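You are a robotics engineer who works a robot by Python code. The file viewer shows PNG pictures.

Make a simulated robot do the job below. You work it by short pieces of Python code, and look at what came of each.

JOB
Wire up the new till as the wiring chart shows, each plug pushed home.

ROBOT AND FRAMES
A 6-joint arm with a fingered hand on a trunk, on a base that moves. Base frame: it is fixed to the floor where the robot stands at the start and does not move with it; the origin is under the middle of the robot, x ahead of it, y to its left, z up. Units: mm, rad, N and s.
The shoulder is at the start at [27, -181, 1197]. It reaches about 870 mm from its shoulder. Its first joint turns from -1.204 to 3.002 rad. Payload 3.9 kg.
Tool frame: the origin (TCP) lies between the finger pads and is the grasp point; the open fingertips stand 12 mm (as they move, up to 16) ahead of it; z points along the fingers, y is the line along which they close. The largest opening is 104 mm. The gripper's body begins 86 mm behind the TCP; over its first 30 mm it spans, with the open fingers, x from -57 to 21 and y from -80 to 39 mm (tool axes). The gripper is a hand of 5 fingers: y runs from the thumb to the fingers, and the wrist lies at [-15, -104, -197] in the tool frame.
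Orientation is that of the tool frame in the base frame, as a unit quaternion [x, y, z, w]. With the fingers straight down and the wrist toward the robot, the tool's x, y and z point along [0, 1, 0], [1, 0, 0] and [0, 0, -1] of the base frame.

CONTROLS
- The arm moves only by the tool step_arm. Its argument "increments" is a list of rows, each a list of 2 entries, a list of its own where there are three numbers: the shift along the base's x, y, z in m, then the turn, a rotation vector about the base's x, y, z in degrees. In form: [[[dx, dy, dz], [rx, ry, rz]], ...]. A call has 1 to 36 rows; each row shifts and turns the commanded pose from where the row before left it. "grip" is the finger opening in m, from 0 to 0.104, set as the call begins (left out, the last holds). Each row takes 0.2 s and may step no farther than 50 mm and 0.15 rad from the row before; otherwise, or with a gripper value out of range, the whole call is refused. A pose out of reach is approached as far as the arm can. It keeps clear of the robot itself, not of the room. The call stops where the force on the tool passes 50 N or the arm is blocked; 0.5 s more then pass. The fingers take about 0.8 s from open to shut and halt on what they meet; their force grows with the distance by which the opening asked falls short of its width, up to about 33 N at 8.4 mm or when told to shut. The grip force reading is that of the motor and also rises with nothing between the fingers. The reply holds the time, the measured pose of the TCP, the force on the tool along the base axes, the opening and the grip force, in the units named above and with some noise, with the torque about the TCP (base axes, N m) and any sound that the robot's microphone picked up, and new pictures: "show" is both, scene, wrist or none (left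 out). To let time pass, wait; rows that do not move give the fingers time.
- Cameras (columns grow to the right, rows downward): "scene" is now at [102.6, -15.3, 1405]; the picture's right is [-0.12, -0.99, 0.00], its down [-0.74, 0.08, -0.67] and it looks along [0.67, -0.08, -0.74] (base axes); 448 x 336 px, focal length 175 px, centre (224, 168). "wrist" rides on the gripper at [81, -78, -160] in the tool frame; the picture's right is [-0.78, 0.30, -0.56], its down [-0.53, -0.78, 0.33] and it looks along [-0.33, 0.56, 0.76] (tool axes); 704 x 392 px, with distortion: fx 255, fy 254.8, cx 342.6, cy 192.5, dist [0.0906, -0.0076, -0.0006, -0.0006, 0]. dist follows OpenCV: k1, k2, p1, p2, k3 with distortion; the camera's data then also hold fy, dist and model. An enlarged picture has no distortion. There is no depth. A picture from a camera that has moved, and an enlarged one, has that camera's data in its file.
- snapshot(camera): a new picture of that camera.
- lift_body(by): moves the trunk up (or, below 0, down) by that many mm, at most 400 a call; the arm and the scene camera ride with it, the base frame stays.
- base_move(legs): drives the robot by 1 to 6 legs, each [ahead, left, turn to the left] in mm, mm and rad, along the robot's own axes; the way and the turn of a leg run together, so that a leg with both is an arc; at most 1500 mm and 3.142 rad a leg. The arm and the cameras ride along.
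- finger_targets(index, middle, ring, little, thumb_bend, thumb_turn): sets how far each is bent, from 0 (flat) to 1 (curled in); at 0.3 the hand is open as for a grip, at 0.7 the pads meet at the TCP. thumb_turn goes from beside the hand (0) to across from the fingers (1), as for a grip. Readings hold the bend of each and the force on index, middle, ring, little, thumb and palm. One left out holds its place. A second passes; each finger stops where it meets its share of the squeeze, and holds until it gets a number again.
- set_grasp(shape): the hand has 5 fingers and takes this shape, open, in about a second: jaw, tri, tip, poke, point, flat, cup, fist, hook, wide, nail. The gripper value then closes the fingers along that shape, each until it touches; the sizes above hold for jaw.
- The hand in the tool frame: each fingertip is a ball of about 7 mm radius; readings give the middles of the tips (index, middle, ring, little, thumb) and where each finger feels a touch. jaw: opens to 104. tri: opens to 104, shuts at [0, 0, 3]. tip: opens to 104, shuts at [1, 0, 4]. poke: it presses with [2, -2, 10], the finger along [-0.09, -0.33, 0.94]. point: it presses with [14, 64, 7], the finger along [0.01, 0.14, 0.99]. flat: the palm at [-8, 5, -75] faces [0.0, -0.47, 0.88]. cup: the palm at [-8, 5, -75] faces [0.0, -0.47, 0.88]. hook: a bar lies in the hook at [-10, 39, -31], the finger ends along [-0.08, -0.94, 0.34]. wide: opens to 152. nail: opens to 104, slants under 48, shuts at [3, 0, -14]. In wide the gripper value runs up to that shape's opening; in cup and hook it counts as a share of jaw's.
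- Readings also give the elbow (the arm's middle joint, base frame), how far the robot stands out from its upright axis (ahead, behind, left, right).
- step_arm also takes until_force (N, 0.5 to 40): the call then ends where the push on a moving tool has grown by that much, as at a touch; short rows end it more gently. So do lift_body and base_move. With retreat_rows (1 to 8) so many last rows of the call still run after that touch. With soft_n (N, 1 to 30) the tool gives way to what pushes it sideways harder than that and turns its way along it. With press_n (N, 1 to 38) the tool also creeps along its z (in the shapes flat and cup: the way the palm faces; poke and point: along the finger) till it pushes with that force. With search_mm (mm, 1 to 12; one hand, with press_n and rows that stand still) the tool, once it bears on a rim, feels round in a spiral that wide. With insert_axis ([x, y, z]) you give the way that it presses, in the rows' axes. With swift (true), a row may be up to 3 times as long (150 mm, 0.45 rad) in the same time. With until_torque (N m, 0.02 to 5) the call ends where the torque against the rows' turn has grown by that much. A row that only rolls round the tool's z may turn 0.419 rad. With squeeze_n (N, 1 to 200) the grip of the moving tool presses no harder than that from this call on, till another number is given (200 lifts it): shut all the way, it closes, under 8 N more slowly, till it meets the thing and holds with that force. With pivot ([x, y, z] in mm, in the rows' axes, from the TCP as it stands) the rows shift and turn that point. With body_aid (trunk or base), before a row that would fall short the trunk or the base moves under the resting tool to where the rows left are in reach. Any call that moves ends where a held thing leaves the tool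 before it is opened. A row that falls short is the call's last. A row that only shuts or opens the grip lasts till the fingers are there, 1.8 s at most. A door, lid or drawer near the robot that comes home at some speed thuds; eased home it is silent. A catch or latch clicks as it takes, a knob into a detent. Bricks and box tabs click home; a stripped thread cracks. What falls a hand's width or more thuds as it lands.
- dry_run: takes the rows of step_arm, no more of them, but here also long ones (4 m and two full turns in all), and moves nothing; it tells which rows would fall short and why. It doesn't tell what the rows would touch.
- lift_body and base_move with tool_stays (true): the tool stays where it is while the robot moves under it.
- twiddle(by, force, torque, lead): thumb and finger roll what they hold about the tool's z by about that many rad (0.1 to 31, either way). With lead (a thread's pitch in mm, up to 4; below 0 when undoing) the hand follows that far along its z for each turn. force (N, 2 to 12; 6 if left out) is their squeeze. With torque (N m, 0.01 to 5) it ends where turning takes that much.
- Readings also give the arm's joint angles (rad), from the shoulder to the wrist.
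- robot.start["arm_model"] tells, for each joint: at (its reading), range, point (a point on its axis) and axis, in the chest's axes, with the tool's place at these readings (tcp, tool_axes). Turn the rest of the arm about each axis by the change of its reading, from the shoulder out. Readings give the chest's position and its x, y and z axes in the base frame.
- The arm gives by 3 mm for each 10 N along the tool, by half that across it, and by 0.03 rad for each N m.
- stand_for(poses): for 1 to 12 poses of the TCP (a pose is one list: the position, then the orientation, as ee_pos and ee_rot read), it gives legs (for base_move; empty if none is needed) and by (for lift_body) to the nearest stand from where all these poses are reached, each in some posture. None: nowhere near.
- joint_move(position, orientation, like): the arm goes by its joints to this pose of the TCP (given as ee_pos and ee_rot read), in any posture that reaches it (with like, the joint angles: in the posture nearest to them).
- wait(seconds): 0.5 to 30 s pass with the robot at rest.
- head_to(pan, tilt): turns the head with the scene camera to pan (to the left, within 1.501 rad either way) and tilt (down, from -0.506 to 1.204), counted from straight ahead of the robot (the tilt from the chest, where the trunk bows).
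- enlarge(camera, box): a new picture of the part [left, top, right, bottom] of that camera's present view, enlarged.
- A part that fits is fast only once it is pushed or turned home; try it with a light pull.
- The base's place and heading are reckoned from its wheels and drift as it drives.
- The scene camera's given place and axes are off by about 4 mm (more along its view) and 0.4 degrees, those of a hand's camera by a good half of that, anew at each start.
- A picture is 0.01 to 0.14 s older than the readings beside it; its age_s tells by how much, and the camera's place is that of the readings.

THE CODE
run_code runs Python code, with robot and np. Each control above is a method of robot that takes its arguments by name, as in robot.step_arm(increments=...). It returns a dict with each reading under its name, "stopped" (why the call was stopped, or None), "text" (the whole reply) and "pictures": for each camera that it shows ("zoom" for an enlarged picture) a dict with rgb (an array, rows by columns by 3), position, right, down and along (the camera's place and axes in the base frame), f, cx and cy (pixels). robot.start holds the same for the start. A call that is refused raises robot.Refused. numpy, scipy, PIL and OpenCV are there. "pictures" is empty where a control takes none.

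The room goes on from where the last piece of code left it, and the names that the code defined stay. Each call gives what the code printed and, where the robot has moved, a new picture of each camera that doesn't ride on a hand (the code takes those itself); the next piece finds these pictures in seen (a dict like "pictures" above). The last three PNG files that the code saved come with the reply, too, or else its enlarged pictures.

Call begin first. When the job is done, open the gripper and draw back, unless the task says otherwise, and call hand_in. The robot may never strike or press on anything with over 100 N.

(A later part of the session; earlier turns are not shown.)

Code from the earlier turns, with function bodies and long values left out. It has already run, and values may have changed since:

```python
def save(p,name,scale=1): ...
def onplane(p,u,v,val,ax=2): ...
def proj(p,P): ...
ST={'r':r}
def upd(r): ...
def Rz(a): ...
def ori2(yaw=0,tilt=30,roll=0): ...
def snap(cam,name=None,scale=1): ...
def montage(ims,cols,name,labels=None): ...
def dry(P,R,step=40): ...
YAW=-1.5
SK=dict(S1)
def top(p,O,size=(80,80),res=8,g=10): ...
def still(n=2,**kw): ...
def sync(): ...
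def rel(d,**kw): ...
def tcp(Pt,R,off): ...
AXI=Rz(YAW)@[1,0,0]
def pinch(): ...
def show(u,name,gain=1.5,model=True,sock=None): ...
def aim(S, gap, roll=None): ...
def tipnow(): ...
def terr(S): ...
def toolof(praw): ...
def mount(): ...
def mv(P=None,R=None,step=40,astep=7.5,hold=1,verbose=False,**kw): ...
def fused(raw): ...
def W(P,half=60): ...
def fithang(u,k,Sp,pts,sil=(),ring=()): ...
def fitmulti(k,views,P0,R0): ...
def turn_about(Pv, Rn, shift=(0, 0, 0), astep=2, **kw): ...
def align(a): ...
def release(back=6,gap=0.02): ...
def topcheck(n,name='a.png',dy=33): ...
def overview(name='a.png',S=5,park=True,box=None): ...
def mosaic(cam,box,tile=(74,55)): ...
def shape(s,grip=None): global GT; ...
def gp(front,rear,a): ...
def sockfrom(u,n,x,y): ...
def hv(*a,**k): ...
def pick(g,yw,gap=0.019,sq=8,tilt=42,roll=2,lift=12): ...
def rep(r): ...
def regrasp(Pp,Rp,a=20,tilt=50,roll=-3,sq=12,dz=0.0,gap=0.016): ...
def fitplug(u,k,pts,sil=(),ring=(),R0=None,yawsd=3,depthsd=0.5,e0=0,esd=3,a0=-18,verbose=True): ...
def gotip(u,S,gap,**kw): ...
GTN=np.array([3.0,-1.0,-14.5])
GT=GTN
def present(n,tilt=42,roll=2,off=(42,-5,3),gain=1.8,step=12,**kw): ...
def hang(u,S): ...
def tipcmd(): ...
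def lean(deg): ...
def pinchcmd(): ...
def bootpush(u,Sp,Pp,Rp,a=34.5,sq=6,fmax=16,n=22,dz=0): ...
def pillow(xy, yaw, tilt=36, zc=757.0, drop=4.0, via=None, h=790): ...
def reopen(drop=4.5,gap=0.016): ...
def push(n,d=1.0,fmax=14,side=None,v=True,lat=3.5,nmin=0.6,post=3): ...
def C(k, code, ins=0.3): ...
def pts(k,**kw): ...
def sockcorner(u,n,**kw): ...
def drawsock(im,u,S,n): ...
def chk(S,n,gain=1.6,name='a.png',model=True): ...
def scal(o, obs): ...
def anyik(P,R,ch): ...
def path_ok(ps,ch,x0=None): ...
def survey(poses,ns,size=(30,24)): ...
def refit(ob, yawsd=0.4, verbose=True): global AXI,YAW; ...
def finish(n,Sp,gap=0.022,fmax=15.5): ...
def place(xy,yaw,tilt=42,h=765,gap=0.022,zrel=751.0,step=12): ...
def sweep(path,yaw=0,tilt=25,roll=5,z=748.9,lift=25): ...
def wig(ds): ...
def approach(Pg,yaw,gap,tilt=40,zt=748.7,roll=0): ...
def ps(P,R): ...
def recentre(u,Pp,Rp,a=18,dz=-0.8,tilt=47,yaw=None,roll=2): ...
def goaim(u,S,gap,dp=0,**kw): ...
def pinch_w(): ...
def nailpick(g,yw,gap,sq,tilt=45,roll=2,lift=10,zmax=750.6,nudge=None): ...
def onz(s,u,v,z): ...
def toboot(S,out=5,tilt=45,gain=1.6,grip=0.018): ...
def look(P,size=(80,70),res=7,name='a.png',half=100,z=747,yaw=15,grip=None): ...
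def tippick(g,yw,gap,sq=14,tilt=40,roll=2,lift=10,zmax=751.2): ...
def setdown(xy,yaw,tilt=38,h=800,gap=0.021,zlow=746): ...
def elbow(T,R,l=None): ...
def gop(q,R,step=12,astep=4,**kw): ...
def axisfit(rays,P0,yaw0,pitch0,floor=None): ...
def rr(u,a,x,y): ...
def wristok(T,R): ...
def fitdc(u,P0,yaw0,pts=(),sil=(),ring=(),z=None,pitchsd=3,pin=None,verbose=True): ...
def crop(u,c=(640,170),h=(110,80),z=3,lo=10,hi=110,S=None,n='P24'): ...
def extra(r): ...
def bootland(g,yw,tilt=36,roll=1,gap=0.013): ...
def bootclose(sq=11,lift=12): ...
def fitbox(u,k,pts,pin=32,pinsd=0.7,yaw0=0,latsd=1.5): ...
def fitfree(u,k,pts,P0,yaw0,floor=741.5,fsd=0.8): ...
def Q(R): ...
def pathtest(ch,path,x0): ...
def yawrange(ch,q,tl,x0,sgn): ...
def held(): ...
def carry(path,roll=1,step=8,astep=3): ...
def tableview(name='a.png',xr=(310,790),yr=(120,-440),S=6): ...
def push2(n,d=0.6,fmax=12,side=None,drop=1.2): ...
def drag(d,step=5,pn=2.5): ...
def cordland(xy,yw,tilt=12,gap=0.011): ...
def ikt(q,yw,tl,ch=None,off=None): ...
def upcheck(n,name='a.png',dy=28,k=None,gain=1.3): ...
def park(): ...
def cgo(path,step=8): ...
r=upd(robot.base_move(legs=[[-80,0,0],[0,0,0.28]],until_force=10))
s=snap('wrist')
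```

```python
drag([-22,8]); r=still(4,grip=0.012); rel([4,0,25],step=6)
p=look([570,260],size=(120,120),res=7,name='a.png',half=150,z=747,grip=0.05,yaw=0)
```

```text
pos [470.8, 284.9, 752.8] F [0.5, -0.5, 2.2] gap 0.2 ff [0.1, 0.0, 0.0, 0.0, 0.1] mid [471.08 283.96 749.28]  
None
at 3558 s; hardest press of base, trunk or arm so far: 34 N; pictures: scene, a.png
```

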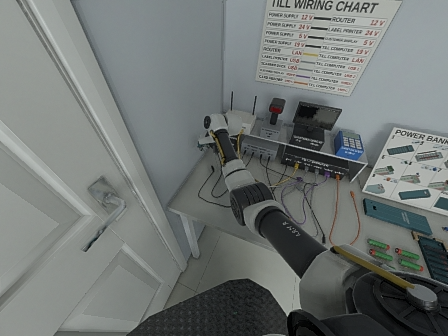

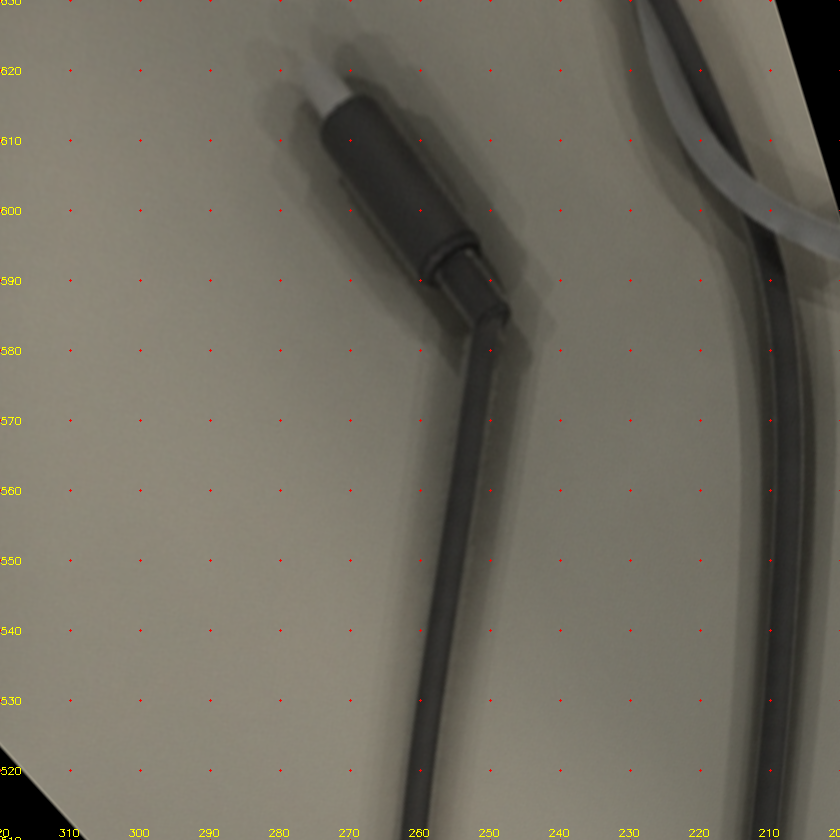

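```python
mv([560,200,930],ori2(5,25),step=25)
r=upd(robot.base_move(legs=[[68,-22,-0.06]],until_force=10,tool_stays=True)); sync(); print(r['stopped'],r['robot x, y, heading'])
shape('nail',0.05)
for tl in (28,34): print(tl,ikt([745,245,896],-3,tl),dry(tcp([745,245,896],ori2(-3,tl,1),GT),ori2(-3,tl,1))[:60])
print(ikt([588,253,749],34,34),dry(tcp([588,253,749],ori2(34,34,1),GT),ori2(34,34,1))[:60])
ob=survey([(tcp([700,225,925],ori2(-3,34,1),GT),ori2(-3,34,1)),(tcp([720,275,935],ori2(10,30,1),GT),ori2(10,30,1)),(tcp([725,205,905],ori2(-10,40,1),GT),ori2(-10,40,1))][:2],['R12'])
print([(n,onplane(z,*uv,SK['R12'][0],0).round(1)) for n,z,uv in ob])
u=hv('a.png',size=(100,80),res=8,at=SK['R12'],sock='R12')
```

```text
None [5.7, 9.0, 0.648]
28 e0 m0.51 j3=0.92 el[382, 26, 1023] every row is in reach
34 e0 m0.49 j3=1.02 el[368, 24, 1003] every row is in reach
e0 m0.47 j3=1.28 el[294, -26, 916] every row is in reach
[('R12', array([773.2, 237.4, 895. ]))]
at 3569 s; hardest press of base, trunk or arm so far: 34 N; pictures: scene, a.png
```

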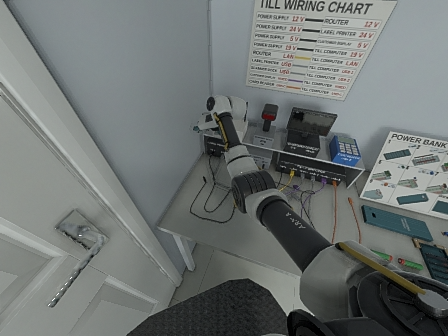

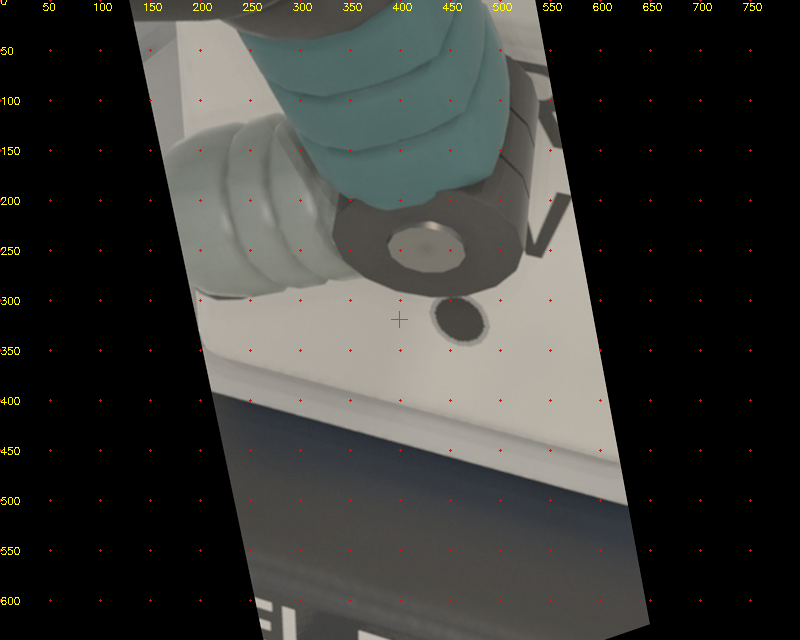

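```python
def upsurvey(poses,ns):
    return survey([(tcp(q,ori2(yw,tl,1),GT),ori2(yw,tl,1)) for q,yw,tl in poses],ns)
for n in SK: SK[n]=SK[n]+[2,-5,0]
ob=upsurvey([([720,280,945],10,28),([715,215,925],-3,34),([712,190,945],-15,40),([690,90,950],0,30),([715,20,925],0,34),([700,-40,950],5,30)],['R12','SUSB','D5','DVID'])
print([(n,onplane(z,*uv,SK[n][0],0).round(1)) for n,z,uv in ob])
refit(ob); print({n:SK[n].round(1) for n in ('R12','RLAN','SUSB','D5','DVID')})
```

```text
[('R12', array([775.2, 239. , 892.4])), ('R12', array([775.2, 239.9, 891.4])), ('R12', array([775.2, 240.5, 891.7])), ('SUSB', array([768.1,  34.5, 892.3])), ('SUSB', array([768.1,  34.7, 892.3])), ('SUSB', array([768.1,  36.9, 891.2])), ('D5', array([765.2, -99.2, 889.6]))]
refit [-2.06 -1.62  0.2  -0.07] 7 rms 0.5925793851328776
[('R12', [-0.3, -0.6]), ('R12', [0.8, 0.3]), ('R12', [0.4, 1.0]), ('SUSB', [-0.7, -0.7]), ('SUSB', [-0.3, -0.9]), ('SUSB', [-0.1, 0.4]), ('D5', [0.5, 0.5])]
YAW -1.4368194339877425
{'R12': array([773.3, 238.8, 893.3]), 'RLAN': array([771.1, 169.4, 893. ]), 'SUSB': array([765.9,  34.6, 892.8]), 'D5': array([762.9, -99.8, 892.1]), 'DVID': array([ 761.1, -170.3,  892. ])}
at 3579 s; hardest press of base, trunk or arm so far: 34 N; pictures: scene, 5962_zoom.png, 5967_zoom.png, 5968_zoom.png
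```

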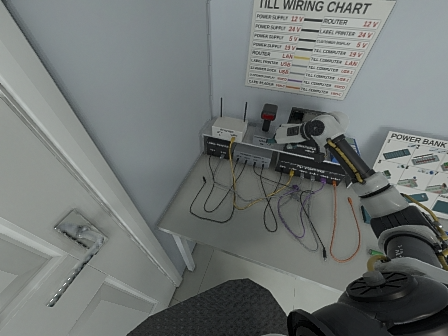

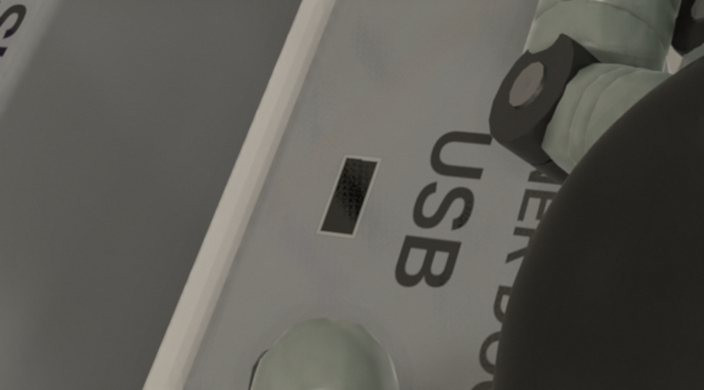

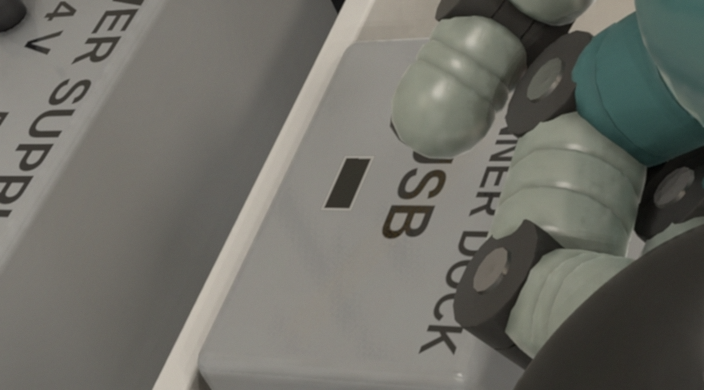

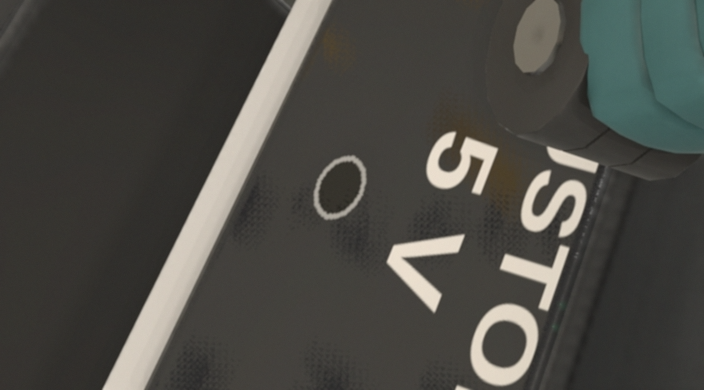

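```python
SK['R12']=np.array([773.3,239.1,892.6])
mv([620,60,950],ori2(10,30),step=30); mv([580,220,920],ori2(25,32),step=30)
R=ori2(34,34,1); r=mv(tcp([588,247,785],R,GT),R,step=15,grip=0.03); upd(robot.wait(seconds=0.5))
p=W([598,254,747],110); save(dict(rgb=top(p,[598,254,747],(80,80),10)),'a.png')
```

```text
at 3586 s; hardest press of base, trunk or arm so far: 34 N; pictures: scene, a.png
```

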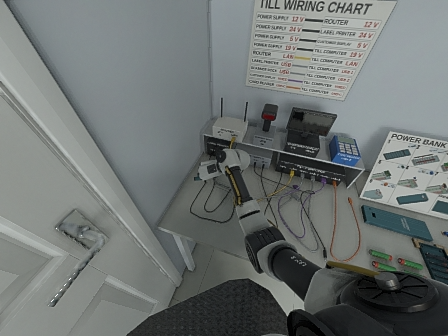

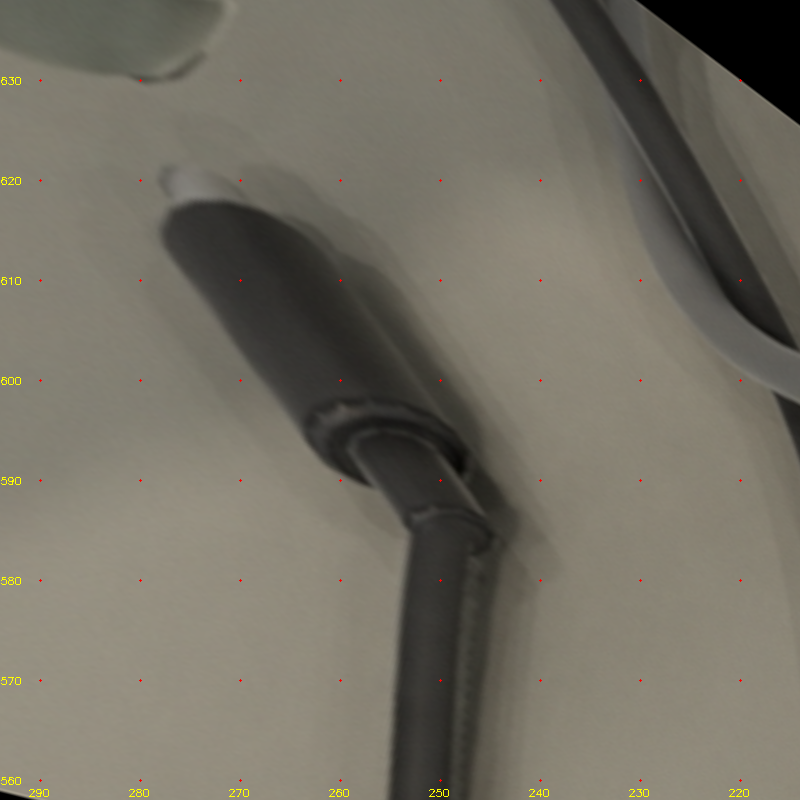

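```python
u=bootland([588.4,252.1],34,tilt=34,roll=1)
```

```text
landed [ 0.18 -0.1  -1.18] tips [580.24 264.92 748.58] [595.93 241.83 749.45]
pos [597.0, 260.9, 737.6] F [-0.15, -0.62, 2.8] gap 13.2 ff [1.8, 0.1, 0.0, 0.0, 1.8] mid [589.22 254.33 748.11] touch: [[7.4, 8.4, -8.0], -, -, -, [8.2, -9.7, -8.2]]
at 3593 s; hardest press of base, trunk or arm so far: 34 N; pictures: scene, a.png
```

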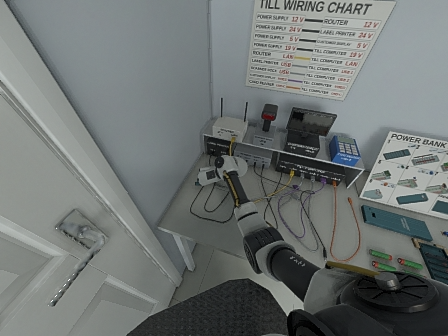

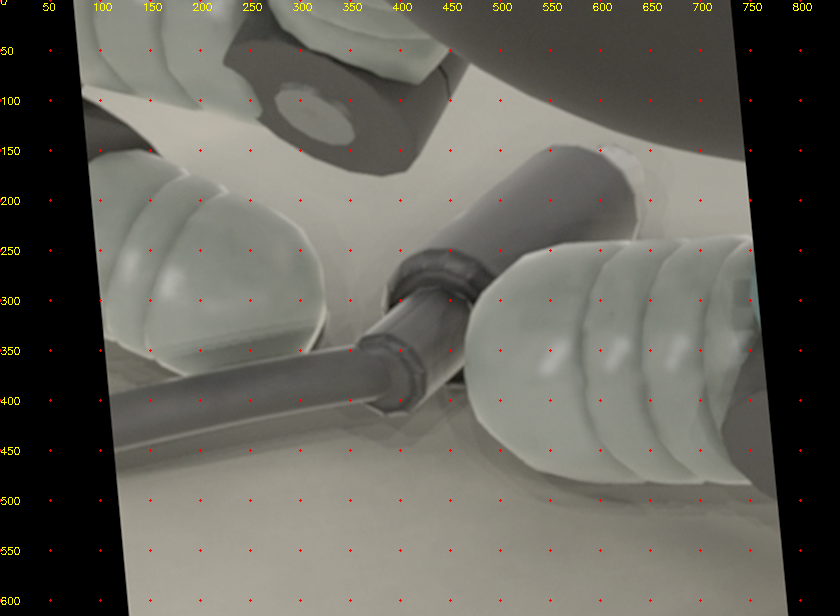

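```python
ax=Rz(34)@[1,0,0]; lt=Rz(34)@[0,1,0]
def nudge(d):
    rel([0,0,2.2],step=1.2); rel(d,step=2); r=still(6,press_n=3,insert_axis=[0,0,-1]); rep(r); sync(); u=hv(); show(u,'a.png',model=False); return u
u=nudge(ax*2.6-lt*0.5)
```

```text
pos [599.0, 261.7, 738.0] F [-0.24, 0.14, 2.38] gap 13.3 ff [1.6, 0.0, 0.0, 0.0, 1.8] mid [590.81 256.27 748.61] touch: [[7.2, 9.0, -6.5], -, -, -, [8.5, -10.0, -8.2]]
at 3596 s; hardest press of base, trunk or arm so far: 34 N; pictures: scene, a.png
```

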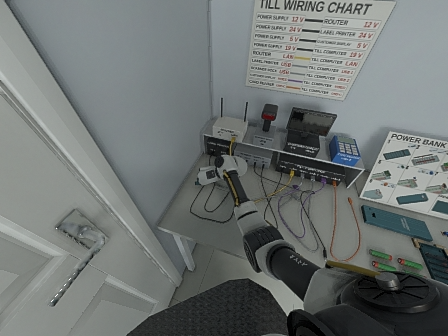

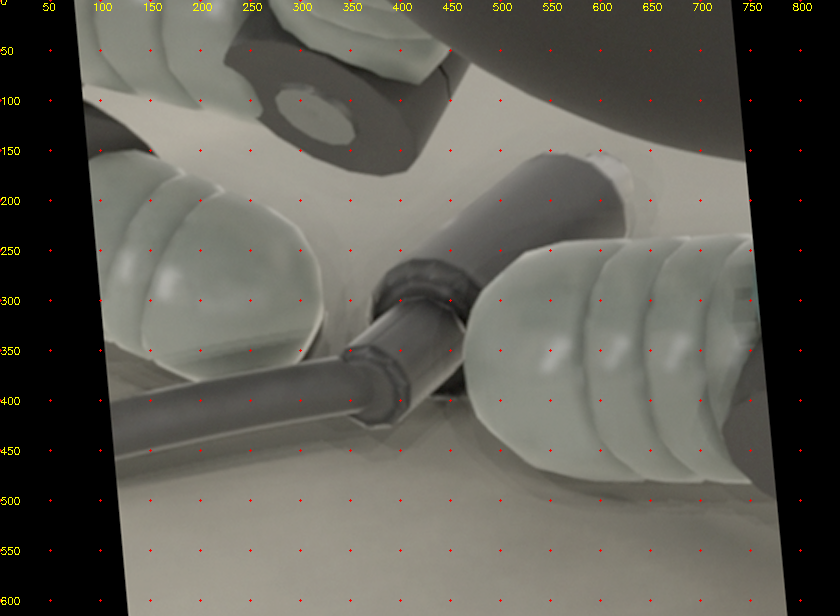

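```python
u3,u4=bootclose(sq=10,lift=12)
```

```text
pos [599.2, 261.1, 737.7] F [-0.18, 0.71, 3.68] gap 5.7 ff [11.0, 0.0, 0.1, 0.0, 8.0] mid [591.17 253.34 747.42] touch: [[2.6, 5.4, -7.9], -, -, -, [-1.4, -7.2, -7.5]] 
pos [598.5, 261.4, 749.2] F [0.1, -0.6, -0.1] gap 4.7 ff [4.4, 0.0, 0.0, 0.0, 4.2] mid [590.92 253.68 758.78] touch: [[-0.4, 4.0, -8.5], -, -, -, [-0.8, -7.8, -7.2]]
at 3600 s; hardest press of base, trunk or arm so far: 34 N; pictures: scene, a.png
```

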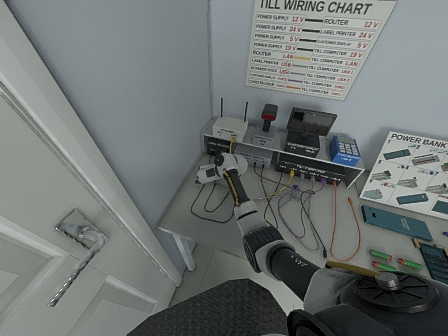

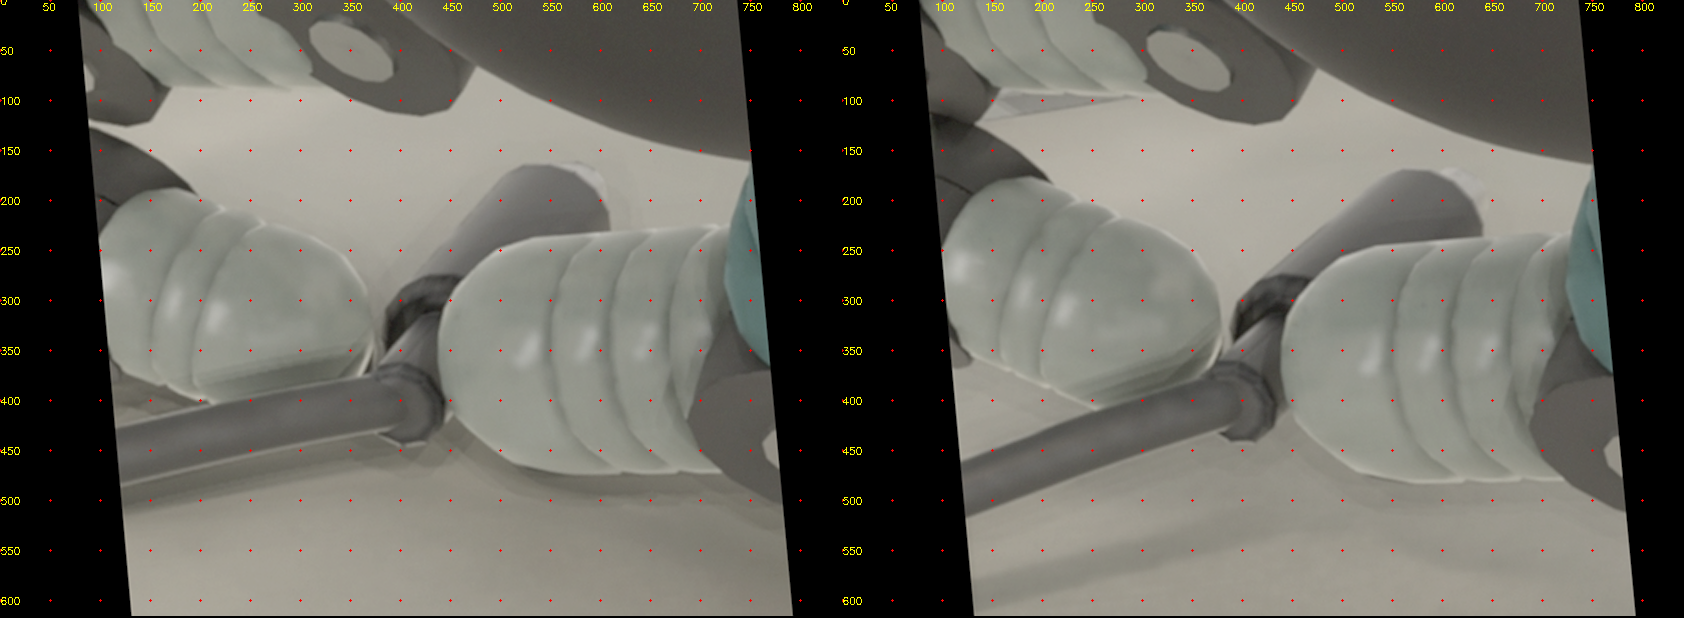

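```python
ok=carry([([605,255,805],24,46),([670,245,880],4,50),([720,240,896],-3,37)],step=14,astep=4.5)
u=hv(wait=0.5)
montage([drawsock(show(u,None,model=False,gain=1.3),u,SK['R12'],'R12'),crop(u,c=(590,170),h=(120,90),z=3,lo=20,hi=220)],2,'a.png')
```

```text
[605, 255, 805] 24 gap 4.7 4.1 4.2 [-0.1, 0.4, 0.6] 
[670, 245, 880] 4 gap 4.7 4.1 4.2 [0.0, 0.8, 0.6] 
[720, 240, 896] -3 gap 4.7 4.2 4.2 [0.3, 0.5, -0.3]
at 3605 s; hardest press of base, trunk or arm so far: 34 N; pictures: scene, a.png
```

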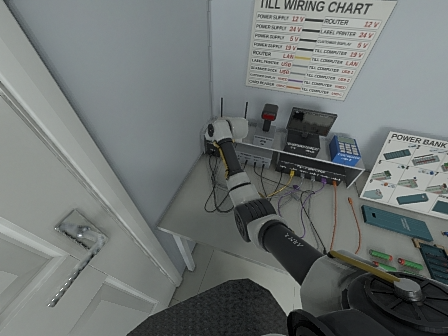

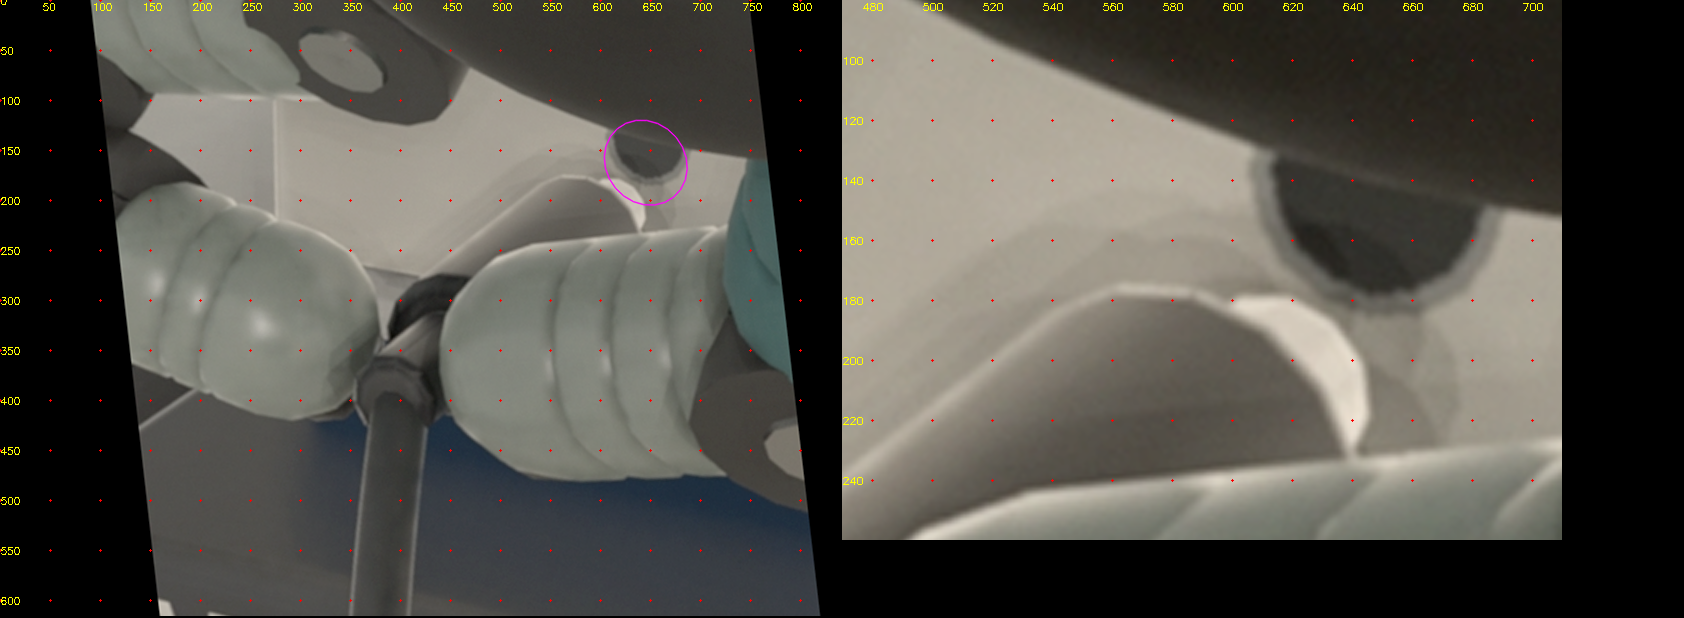

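```python
Sp=sockfrom(u,'R12',648,143); print(Sp)
Pp,Rp=fitdc(u,np.array([750,239,893.]),-3,pts=[(-36,394,395,.4),(-26,452,338,.6),(0,578,240,.4),(8.7,613,209,.3)],pin=30.2,pitchsd=8)
r=goaim(u,Sp,4.5); rep(r); u=hv(wait=0.5)
montage([crop(u,c=(610,200),h=(120,90),z=3,lo=20,hi=220,S=Sp,n='R12'),show(u,None,gain=1.3)],2,'a.png'); print(proj(u,Sp),proj(u,Sp-AXI*4.5))
```

```text
[773.3  238.88 894.42]
front [750.4 236.7 893.4   0.9  -1.5] pinch in plug [-30.2   1.7   1.9] res [ 0.1 -0.4 -0.1  0.9 -0.2 -0.1  0.1 -0.   0.  -0.2]
pos [740.2, 242.5, 886.7] F [-0.7, 0.1, 0.5] gap 4.7 ff [4.2, 0.1, 0.0, 0.0, 4.2] mid [728.75 241.39 895.44] touch: [[-1.0, 4.6, -7.7], -, -, -, [-1.5, -7.3, -7.0]] 
[[635.04 179.54]] [[617.61 194.66]]
at 3607 s; hardest press of base, trunk or arm so far: 34 N; pictures: scene, a.png
```

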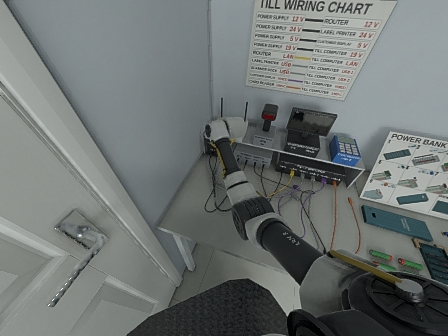

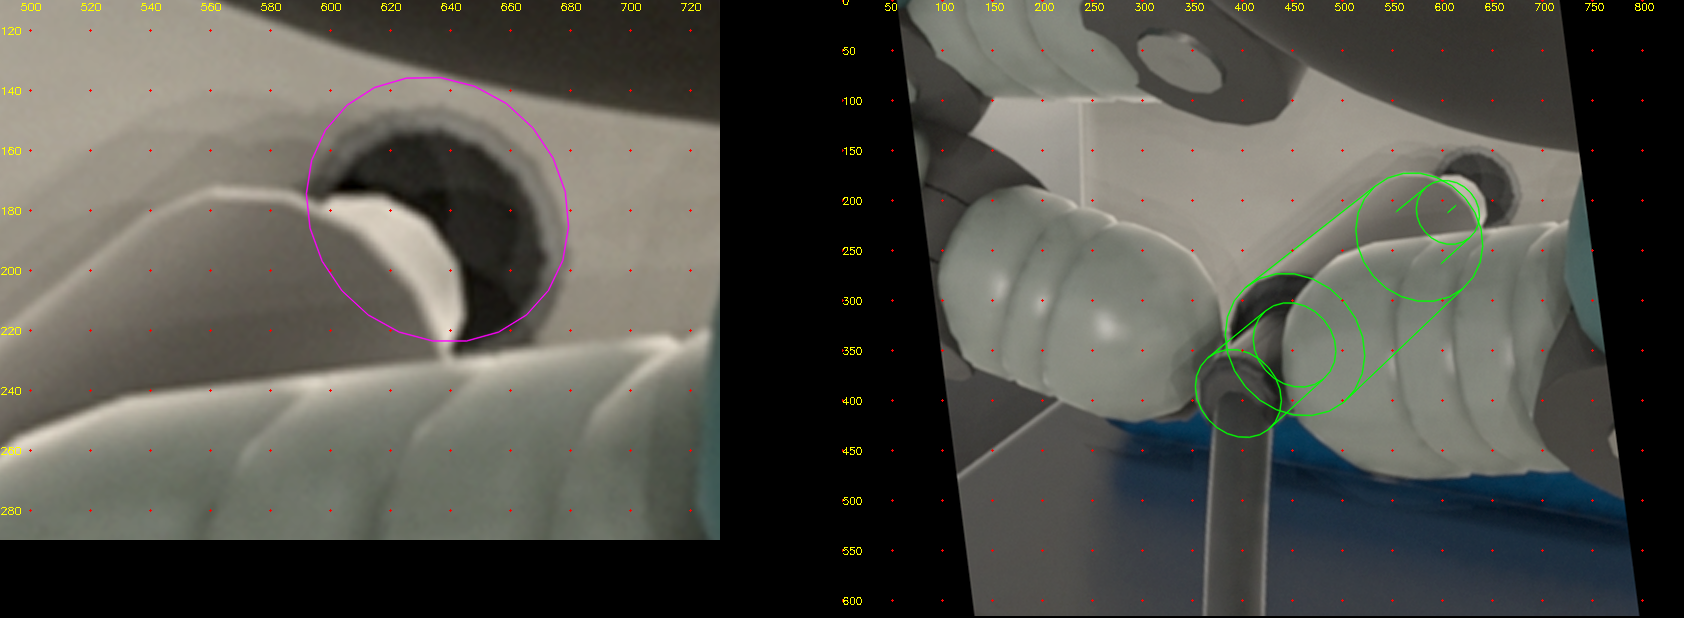

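```python
rel(AXI*2.5+[0,-0.15,-0.15],step=1.3); u0=hv(wait=0.5)
push(8,d=0.7,fmax=0.9); u=hv(wait=0)
montage([crop(x,c=(610,200),h=(100,80),z=4,lo=20,hi=220) for x in (u0,u)],2,'a.png'); rep(ST['r'])
```

```text
1: x745 F(0.3 -0.4 -0.2) N4/4 | 2: x746 F(0.1 -0.1 -0.1) N4/4 | 3: x745 F(-0.2 0.1 -0.4) N4/4 | 4: x745 F(-0.0 -0.2 -0.1) N4/4 | 5: x747 F(-0.5 -0.1 -0.1) N4/4 | 6: x747 F(-0.0 0.1 -0.0) N4/4 | 7: x748 F(-0.6 -0.2 -0.2) N4/4 | 8: x748 F(-1.2 0.0 0.2) N4/4
pos [748.4, 244.1, 887.1] F [-1.21, 0.04, 0.22] gap 5.2 ff [4.5, 0.1, 0.1, 0.1, 4.5] mid [736.93 242.99 895.82] touch: [[-0.3, 3.8, -8.0], -, -, -, [-1.6, -7.2, -7.4]]
at 3615 s; hardest press of base, trunk or arm so far: 34 N; pictures: scene, a.png
```

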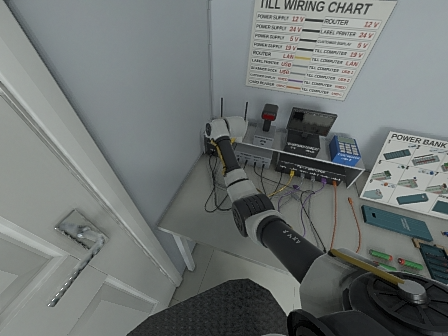

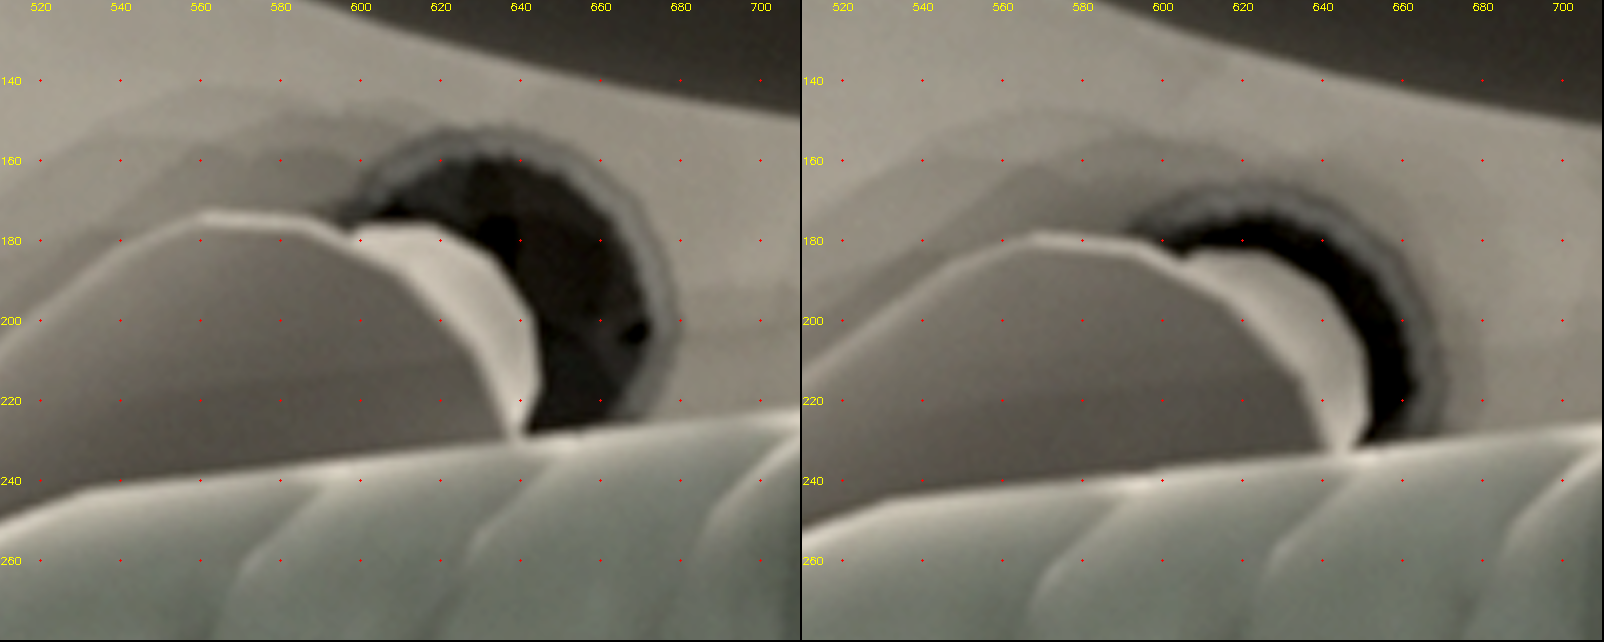

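```python
rel([-0.3,-0.9,0.4],step=1); r=still(3); rep(r); u0=hv(wait=0)
push(4,d=0.6,fmax=2.2,side=[0,-0.1,0]); u=hv(wait=0)
montage([crop(x,c=(610,200),h=(100,80),z=4,lo=20,hi=220) for x in (u0,u)],2,'a.png'); rep(ST['r'])
```

```text
pos [747.9, 243.9, 885.8] F [-1.31, 0.31, 0.03] gap 5.3 ff [4.3, 0.1, 0.0, 0.1, 4.5] mid [736.41 242.8  894.49] touch: [[-1.1, 3.4, -7.9], -, -, -, [-1.0, -7.2, -7.4]] 
1: x749 F(-1.7 0.1 -0.4) N4/4 | 2: x749 F(-1.7 0.0 -0.1) N4/4 | 3: x750 F(-2.1 0.1 -0.3) N6/5 | 4: x750 F(-1.7 0.1 -0.1) N8/8
pos [750.5, 241.9, 887.2] F [-1.7, 0.12, -0.05] gap 4.3 ff [7.9, 0.0, 0.1, 0.1, 8.3] mid [738.41 241.83 895.3 ] touch: [[0.9, 4.0, -6.9], -, -, -, [-0.2, -6.8, -7.5]]
at 3621 s; hardest press of base, trunk or arm so far: 34 N; pictures: scene, a.png
```

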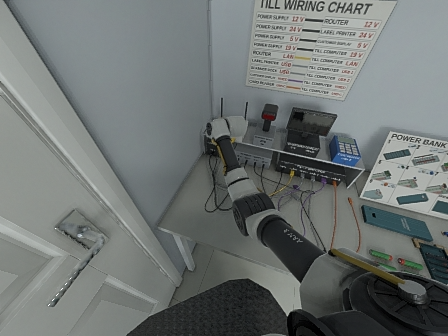

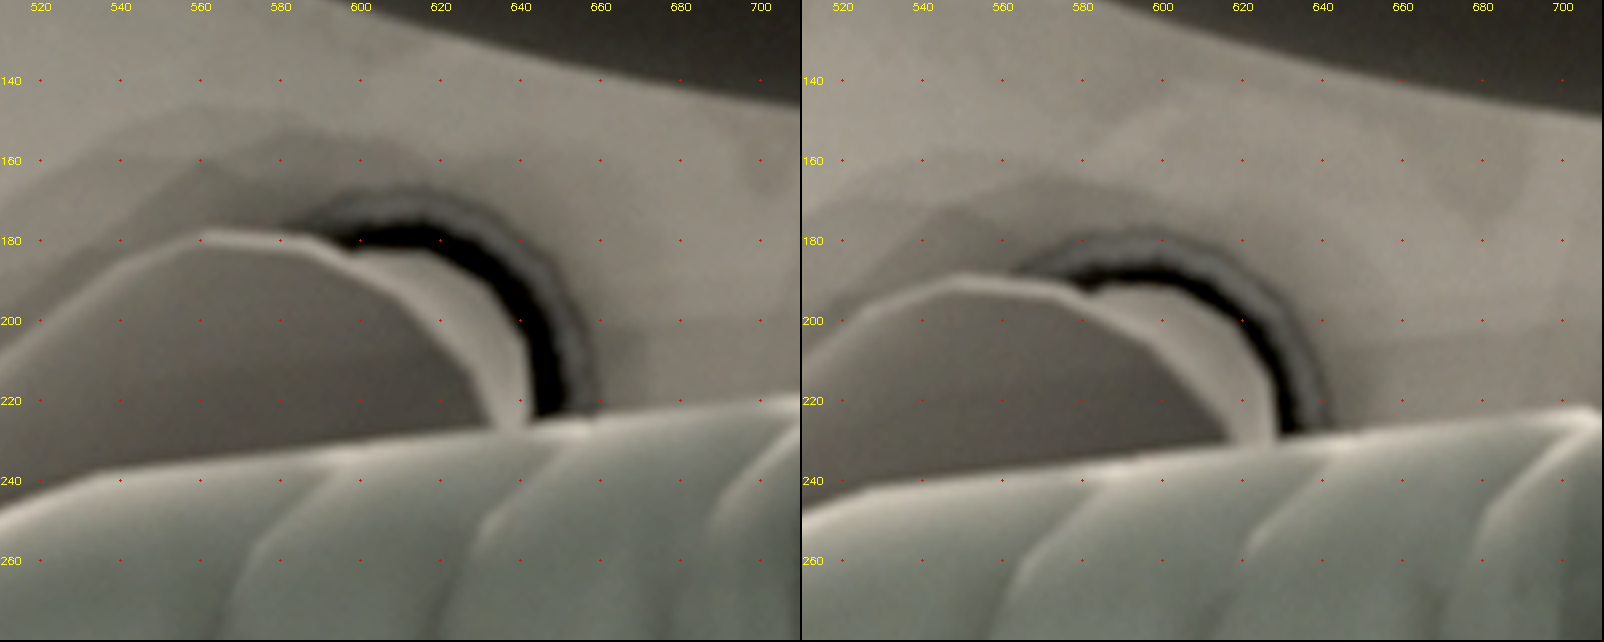

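```python
sn=push2(14,d=0.7,fmax=8,side=[0,-0.03,-0.05]); u=hv(wait=0)
montage([crop(u,c=(590,220),h=(110,90),z=3,lo=20,hi=220),crop(u,c=(420,370),h=(120,110),z=3,lo=20,hi=200)],2,'a.png'); rep(ST['r']); print(sn)
```

```text
1: x752 F(-3.1 -0.0 -0.4) N9/9
1: x751 F(-3.7 0.1 -0.5) N10/9
1: x751 F(-4.4 0.2 -0.2) N10/10
1: x751 F(-4.6 -0.1 -0.2) N10/10
1: x752 F(-5.2 0.2 -0.7) N10/10
1: x754 F(-5.3 0.2 -0.1) N10/10
1: x754 F(-6.3 0.5 -0.0) N10/10
1: x754 F(-7.5 0.2 -0.5) N11/10
1: x754 F(-8.8 0.1 -0.6) N12/11
pos [754.3, 242.3, 884.3] F [-8.76, 0.13, -0.62] gap 4.4 ff [11.5, 0.0, 0.0, 0.0, 10.8] mid [742.36 241.09 892.48] touch: [[2.2, 3.0, -9.0], -, -, -, [-0.1, -6.5, -7.1]] 
False
at 3630 s; hardest press of base, trunk or arm so far: 34 N; pictures: scene, a.png
```

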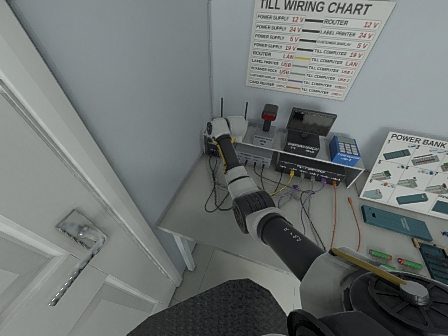

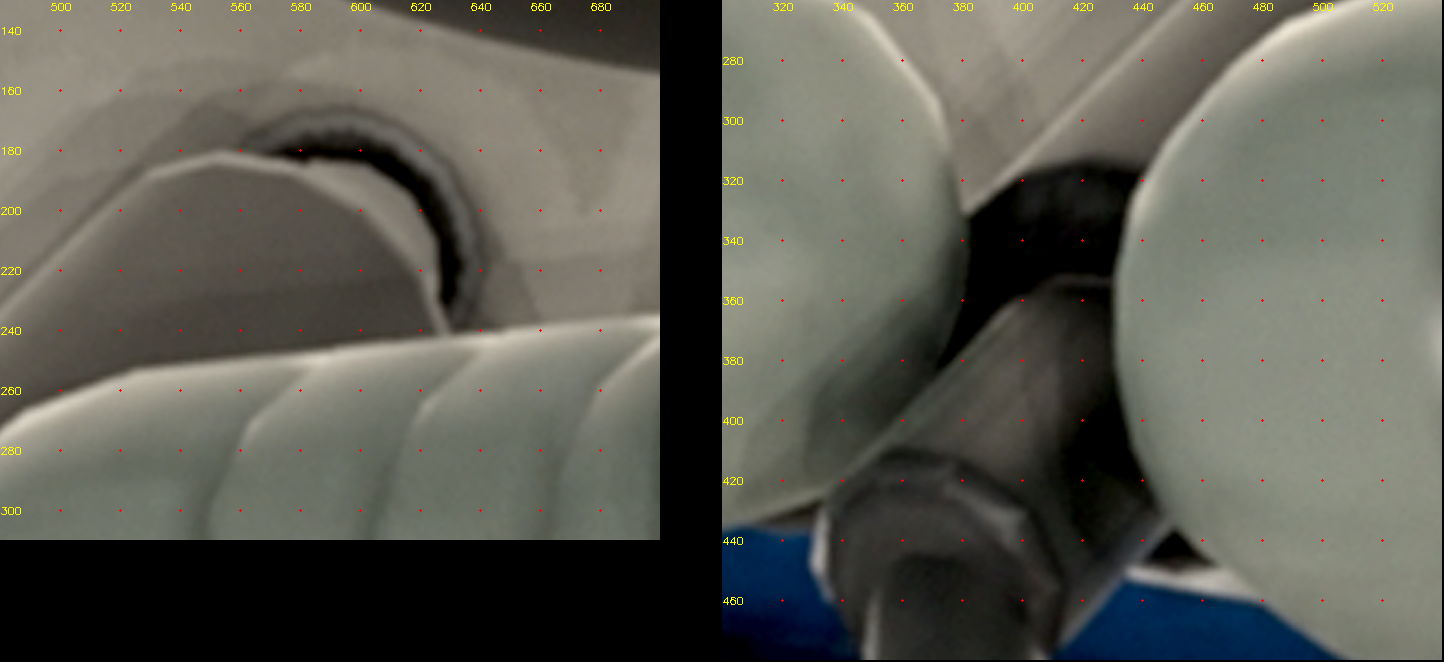

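```python
rel([0,0,1.0],step=0.5); rep(ST['r'])
sn=push2(8,d=0.6,fmax=12.5,side=[0,0,0.2],drop=1.8); u=hv(wait=0)
montage([crop(u,c=(590,220),h=(110,90),z=3,lo=20,hi=220),crop(u,c=(420,380),h=(120,110),z=3,lo=20,hi=200)],2,'a.png'); rep(ST['r']); print(sn)
```

```text
pos [754.9, 244.0, 886.5] F [-8.7, -0.1, -1.2] gap 4.2 ff [11.9, 0.0, 0.0, 0.1, 10.7] mid [742.5  243.03 895.13] touch: [[1.6, 3.4, -9.2], -, -, -, [1.5, -6.8, -8.6]] 
1: x755 F(-8.5 0.0 -0.5) N12/11
1: x756 F(-9.3 0.3 -0.7) N12/11
1: x756 F(-9.8 0.8 -0.2) N12/11
1: x760 F(-6.3 0.2 -0.1) N10/10
pos [759.8, 241.8, 887.1] F [-6.28, 0.17, -0.11] gap 4.9 ff [10.2, 0.0, 0.1, 0.0, 9.8] mid [746.88 241.62 895.07] touch: [[1.4, 3.7, -7.1], -, -, -, [3.7, -6.8, -8.4]] 
False
at 3634 s; hardest press of base, trunk or arm so far: 34 N; pictures: scene, a.png
```

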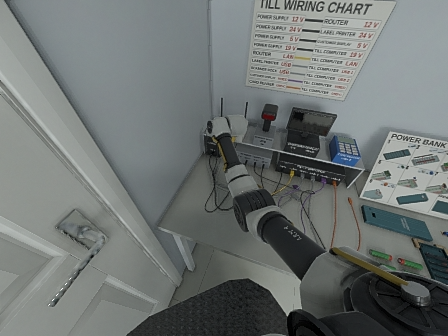

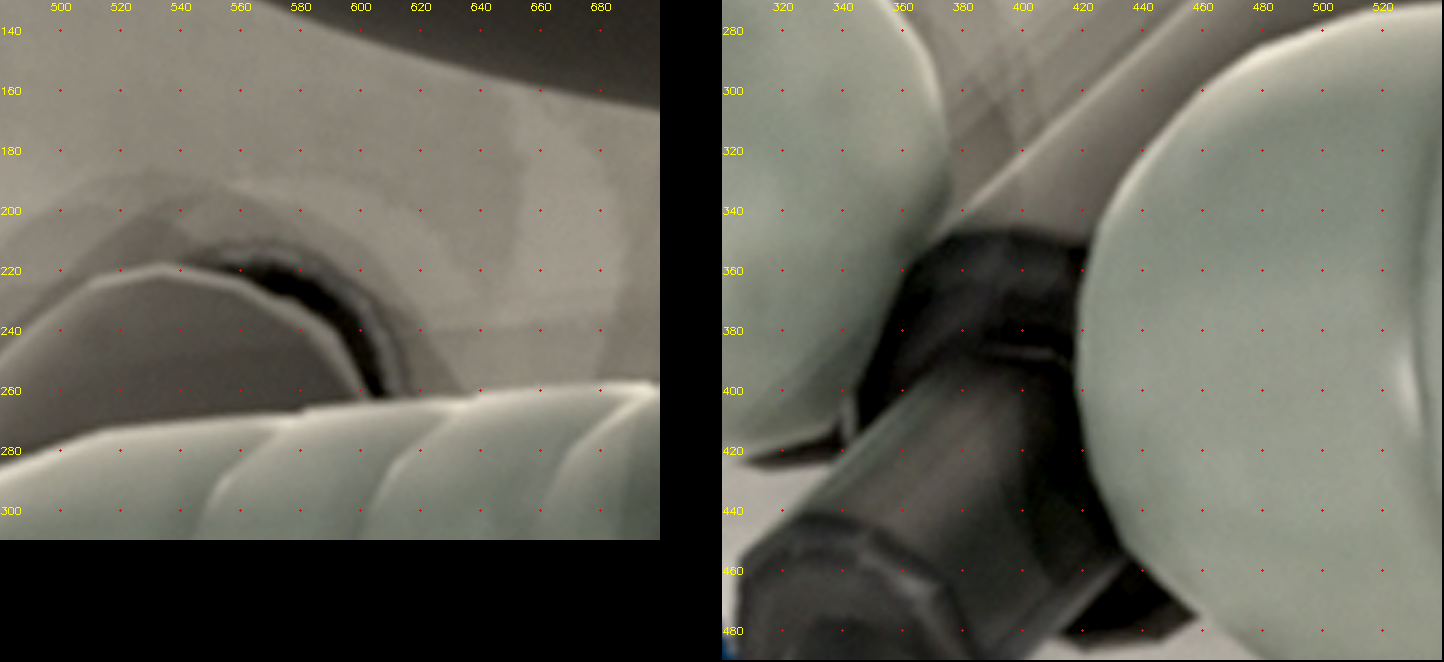

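```python
rel(-AXI*2.6,step=1); rep(ST['r']); r=still(5,grip=0.012); rep(r); u0=hv(wait=0)
show(u0,'a.png',model=False,gain=1.3)
```

```text
pos [757.8, 242.8, 888.3] F [-1.0, 0.1, 0.3] gap 4.9 ff [4.4, 0.0, 0.1, 0.0, 4.3] mid [746.27 242.13 896.75] touch: [[1.5, 4.2, -7.0], -, -, -, [1.9, -5.8, -9.0]] 
pos [757.8, 242.9, 888.4] F [0.17, 0.07, 0.06] gap 12.8 ff [0.0, 0.1, 0.0, 0.0, 0.0] mid [747.01 243.54 898.27]
at 3637 s; hardest press of base, trunk or arm so far: 34 N; pictures: scene, a.png
```

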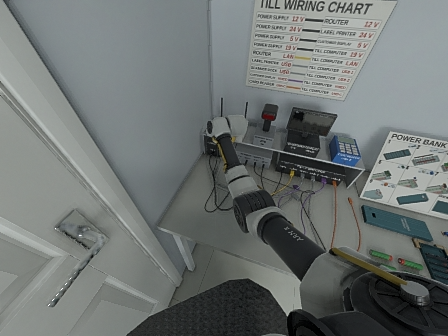

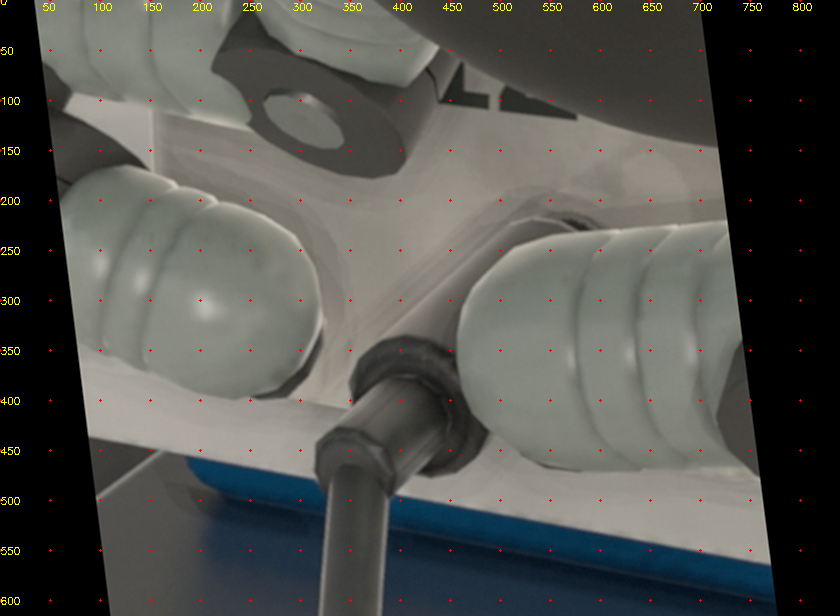

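```python
u=u0; Sp=np.array([773.3,239.3,893.6]); G=pinch_w()
Pp,Rp=fitdc(u,np.array([769,239.5,893.]),-1,pts=[(-36,358,468,.4),(-26,420,405,.4),(0,540,280,.8)],pitchsd=4,pin=22.3)
print(proj(u,Sp))
Pb=Pp-Rp[:,0]*34.3; Rg=ori2(YAW-3,44,1); P,R=u['tool']; d=Pb+[0,0,0.8]-(P+R@GT); print(d)
T=tcp(pinchcmd()+d,Rg,GT); r=mv(T,Rg,step=2,astep=1.8); rep(r); u=hv(wait=0.5); show(u,'a.png',model=False,gain=1.3)
```

```text
front [769.1 238.8 894.   -0.5   1.8] pinch in plug [-22.3   3.8   5.1] res [ 0.4 -0.4 -0.6  0.5  0.3 -0.1  0.   0.4]
[[554.06 265.84]]
[-11.23  -2.89  -4.21]
pos [746.7, 238.3, 883.2] F [-0.1, 0.1, 0.2] gap 12.8 ff [0.1, 0.0, 0.0, 0.0, 0.0] mid [735.03 238.91 892.01]
at 3639 s; hardest press of base, trunk or arm so far: 34 N; pictures: scene, a.png
```

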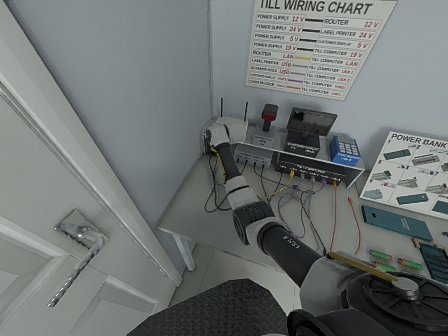

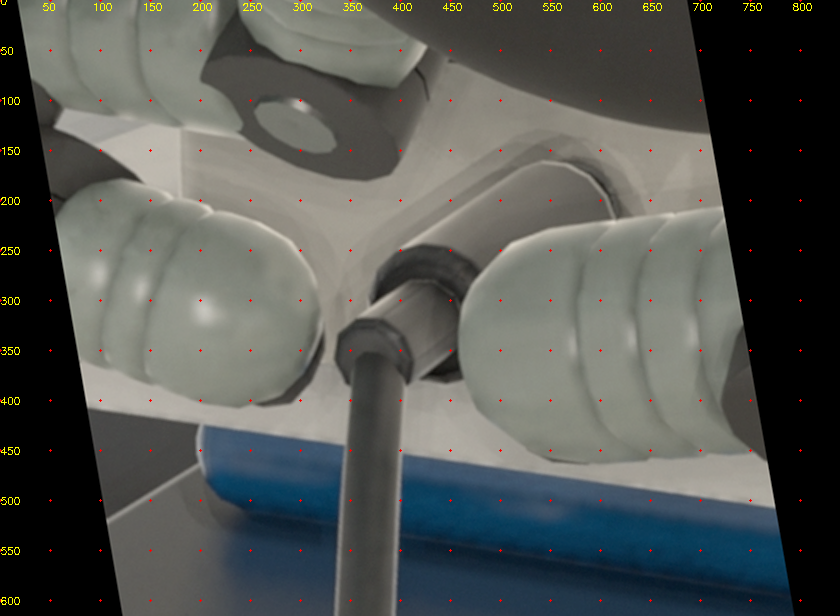

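```python
rel([-1.0,0,-0.7],step=1); r=still(7,grip=0.0,squeeze_n=6); rep(r); u=hv(wait=0); show(u,'a.png',model=False,gain=1.3)
```

```text
pos [744.7, 239.1, 883.9] F [-0.51, 1.19, 0.18] gap 1.6 ff [6.5, 0.0, 0.0, 0.1, 4.5] mid [731.65 238.41 891.6 ] touch: [[-0.1, 1.9, -7.9], -, -, -, [0.6, -5.3, -9.3]]
at 3642 s; hardest press of base, trunk or arm so far: 34 N; pictures: scene, a.png
```

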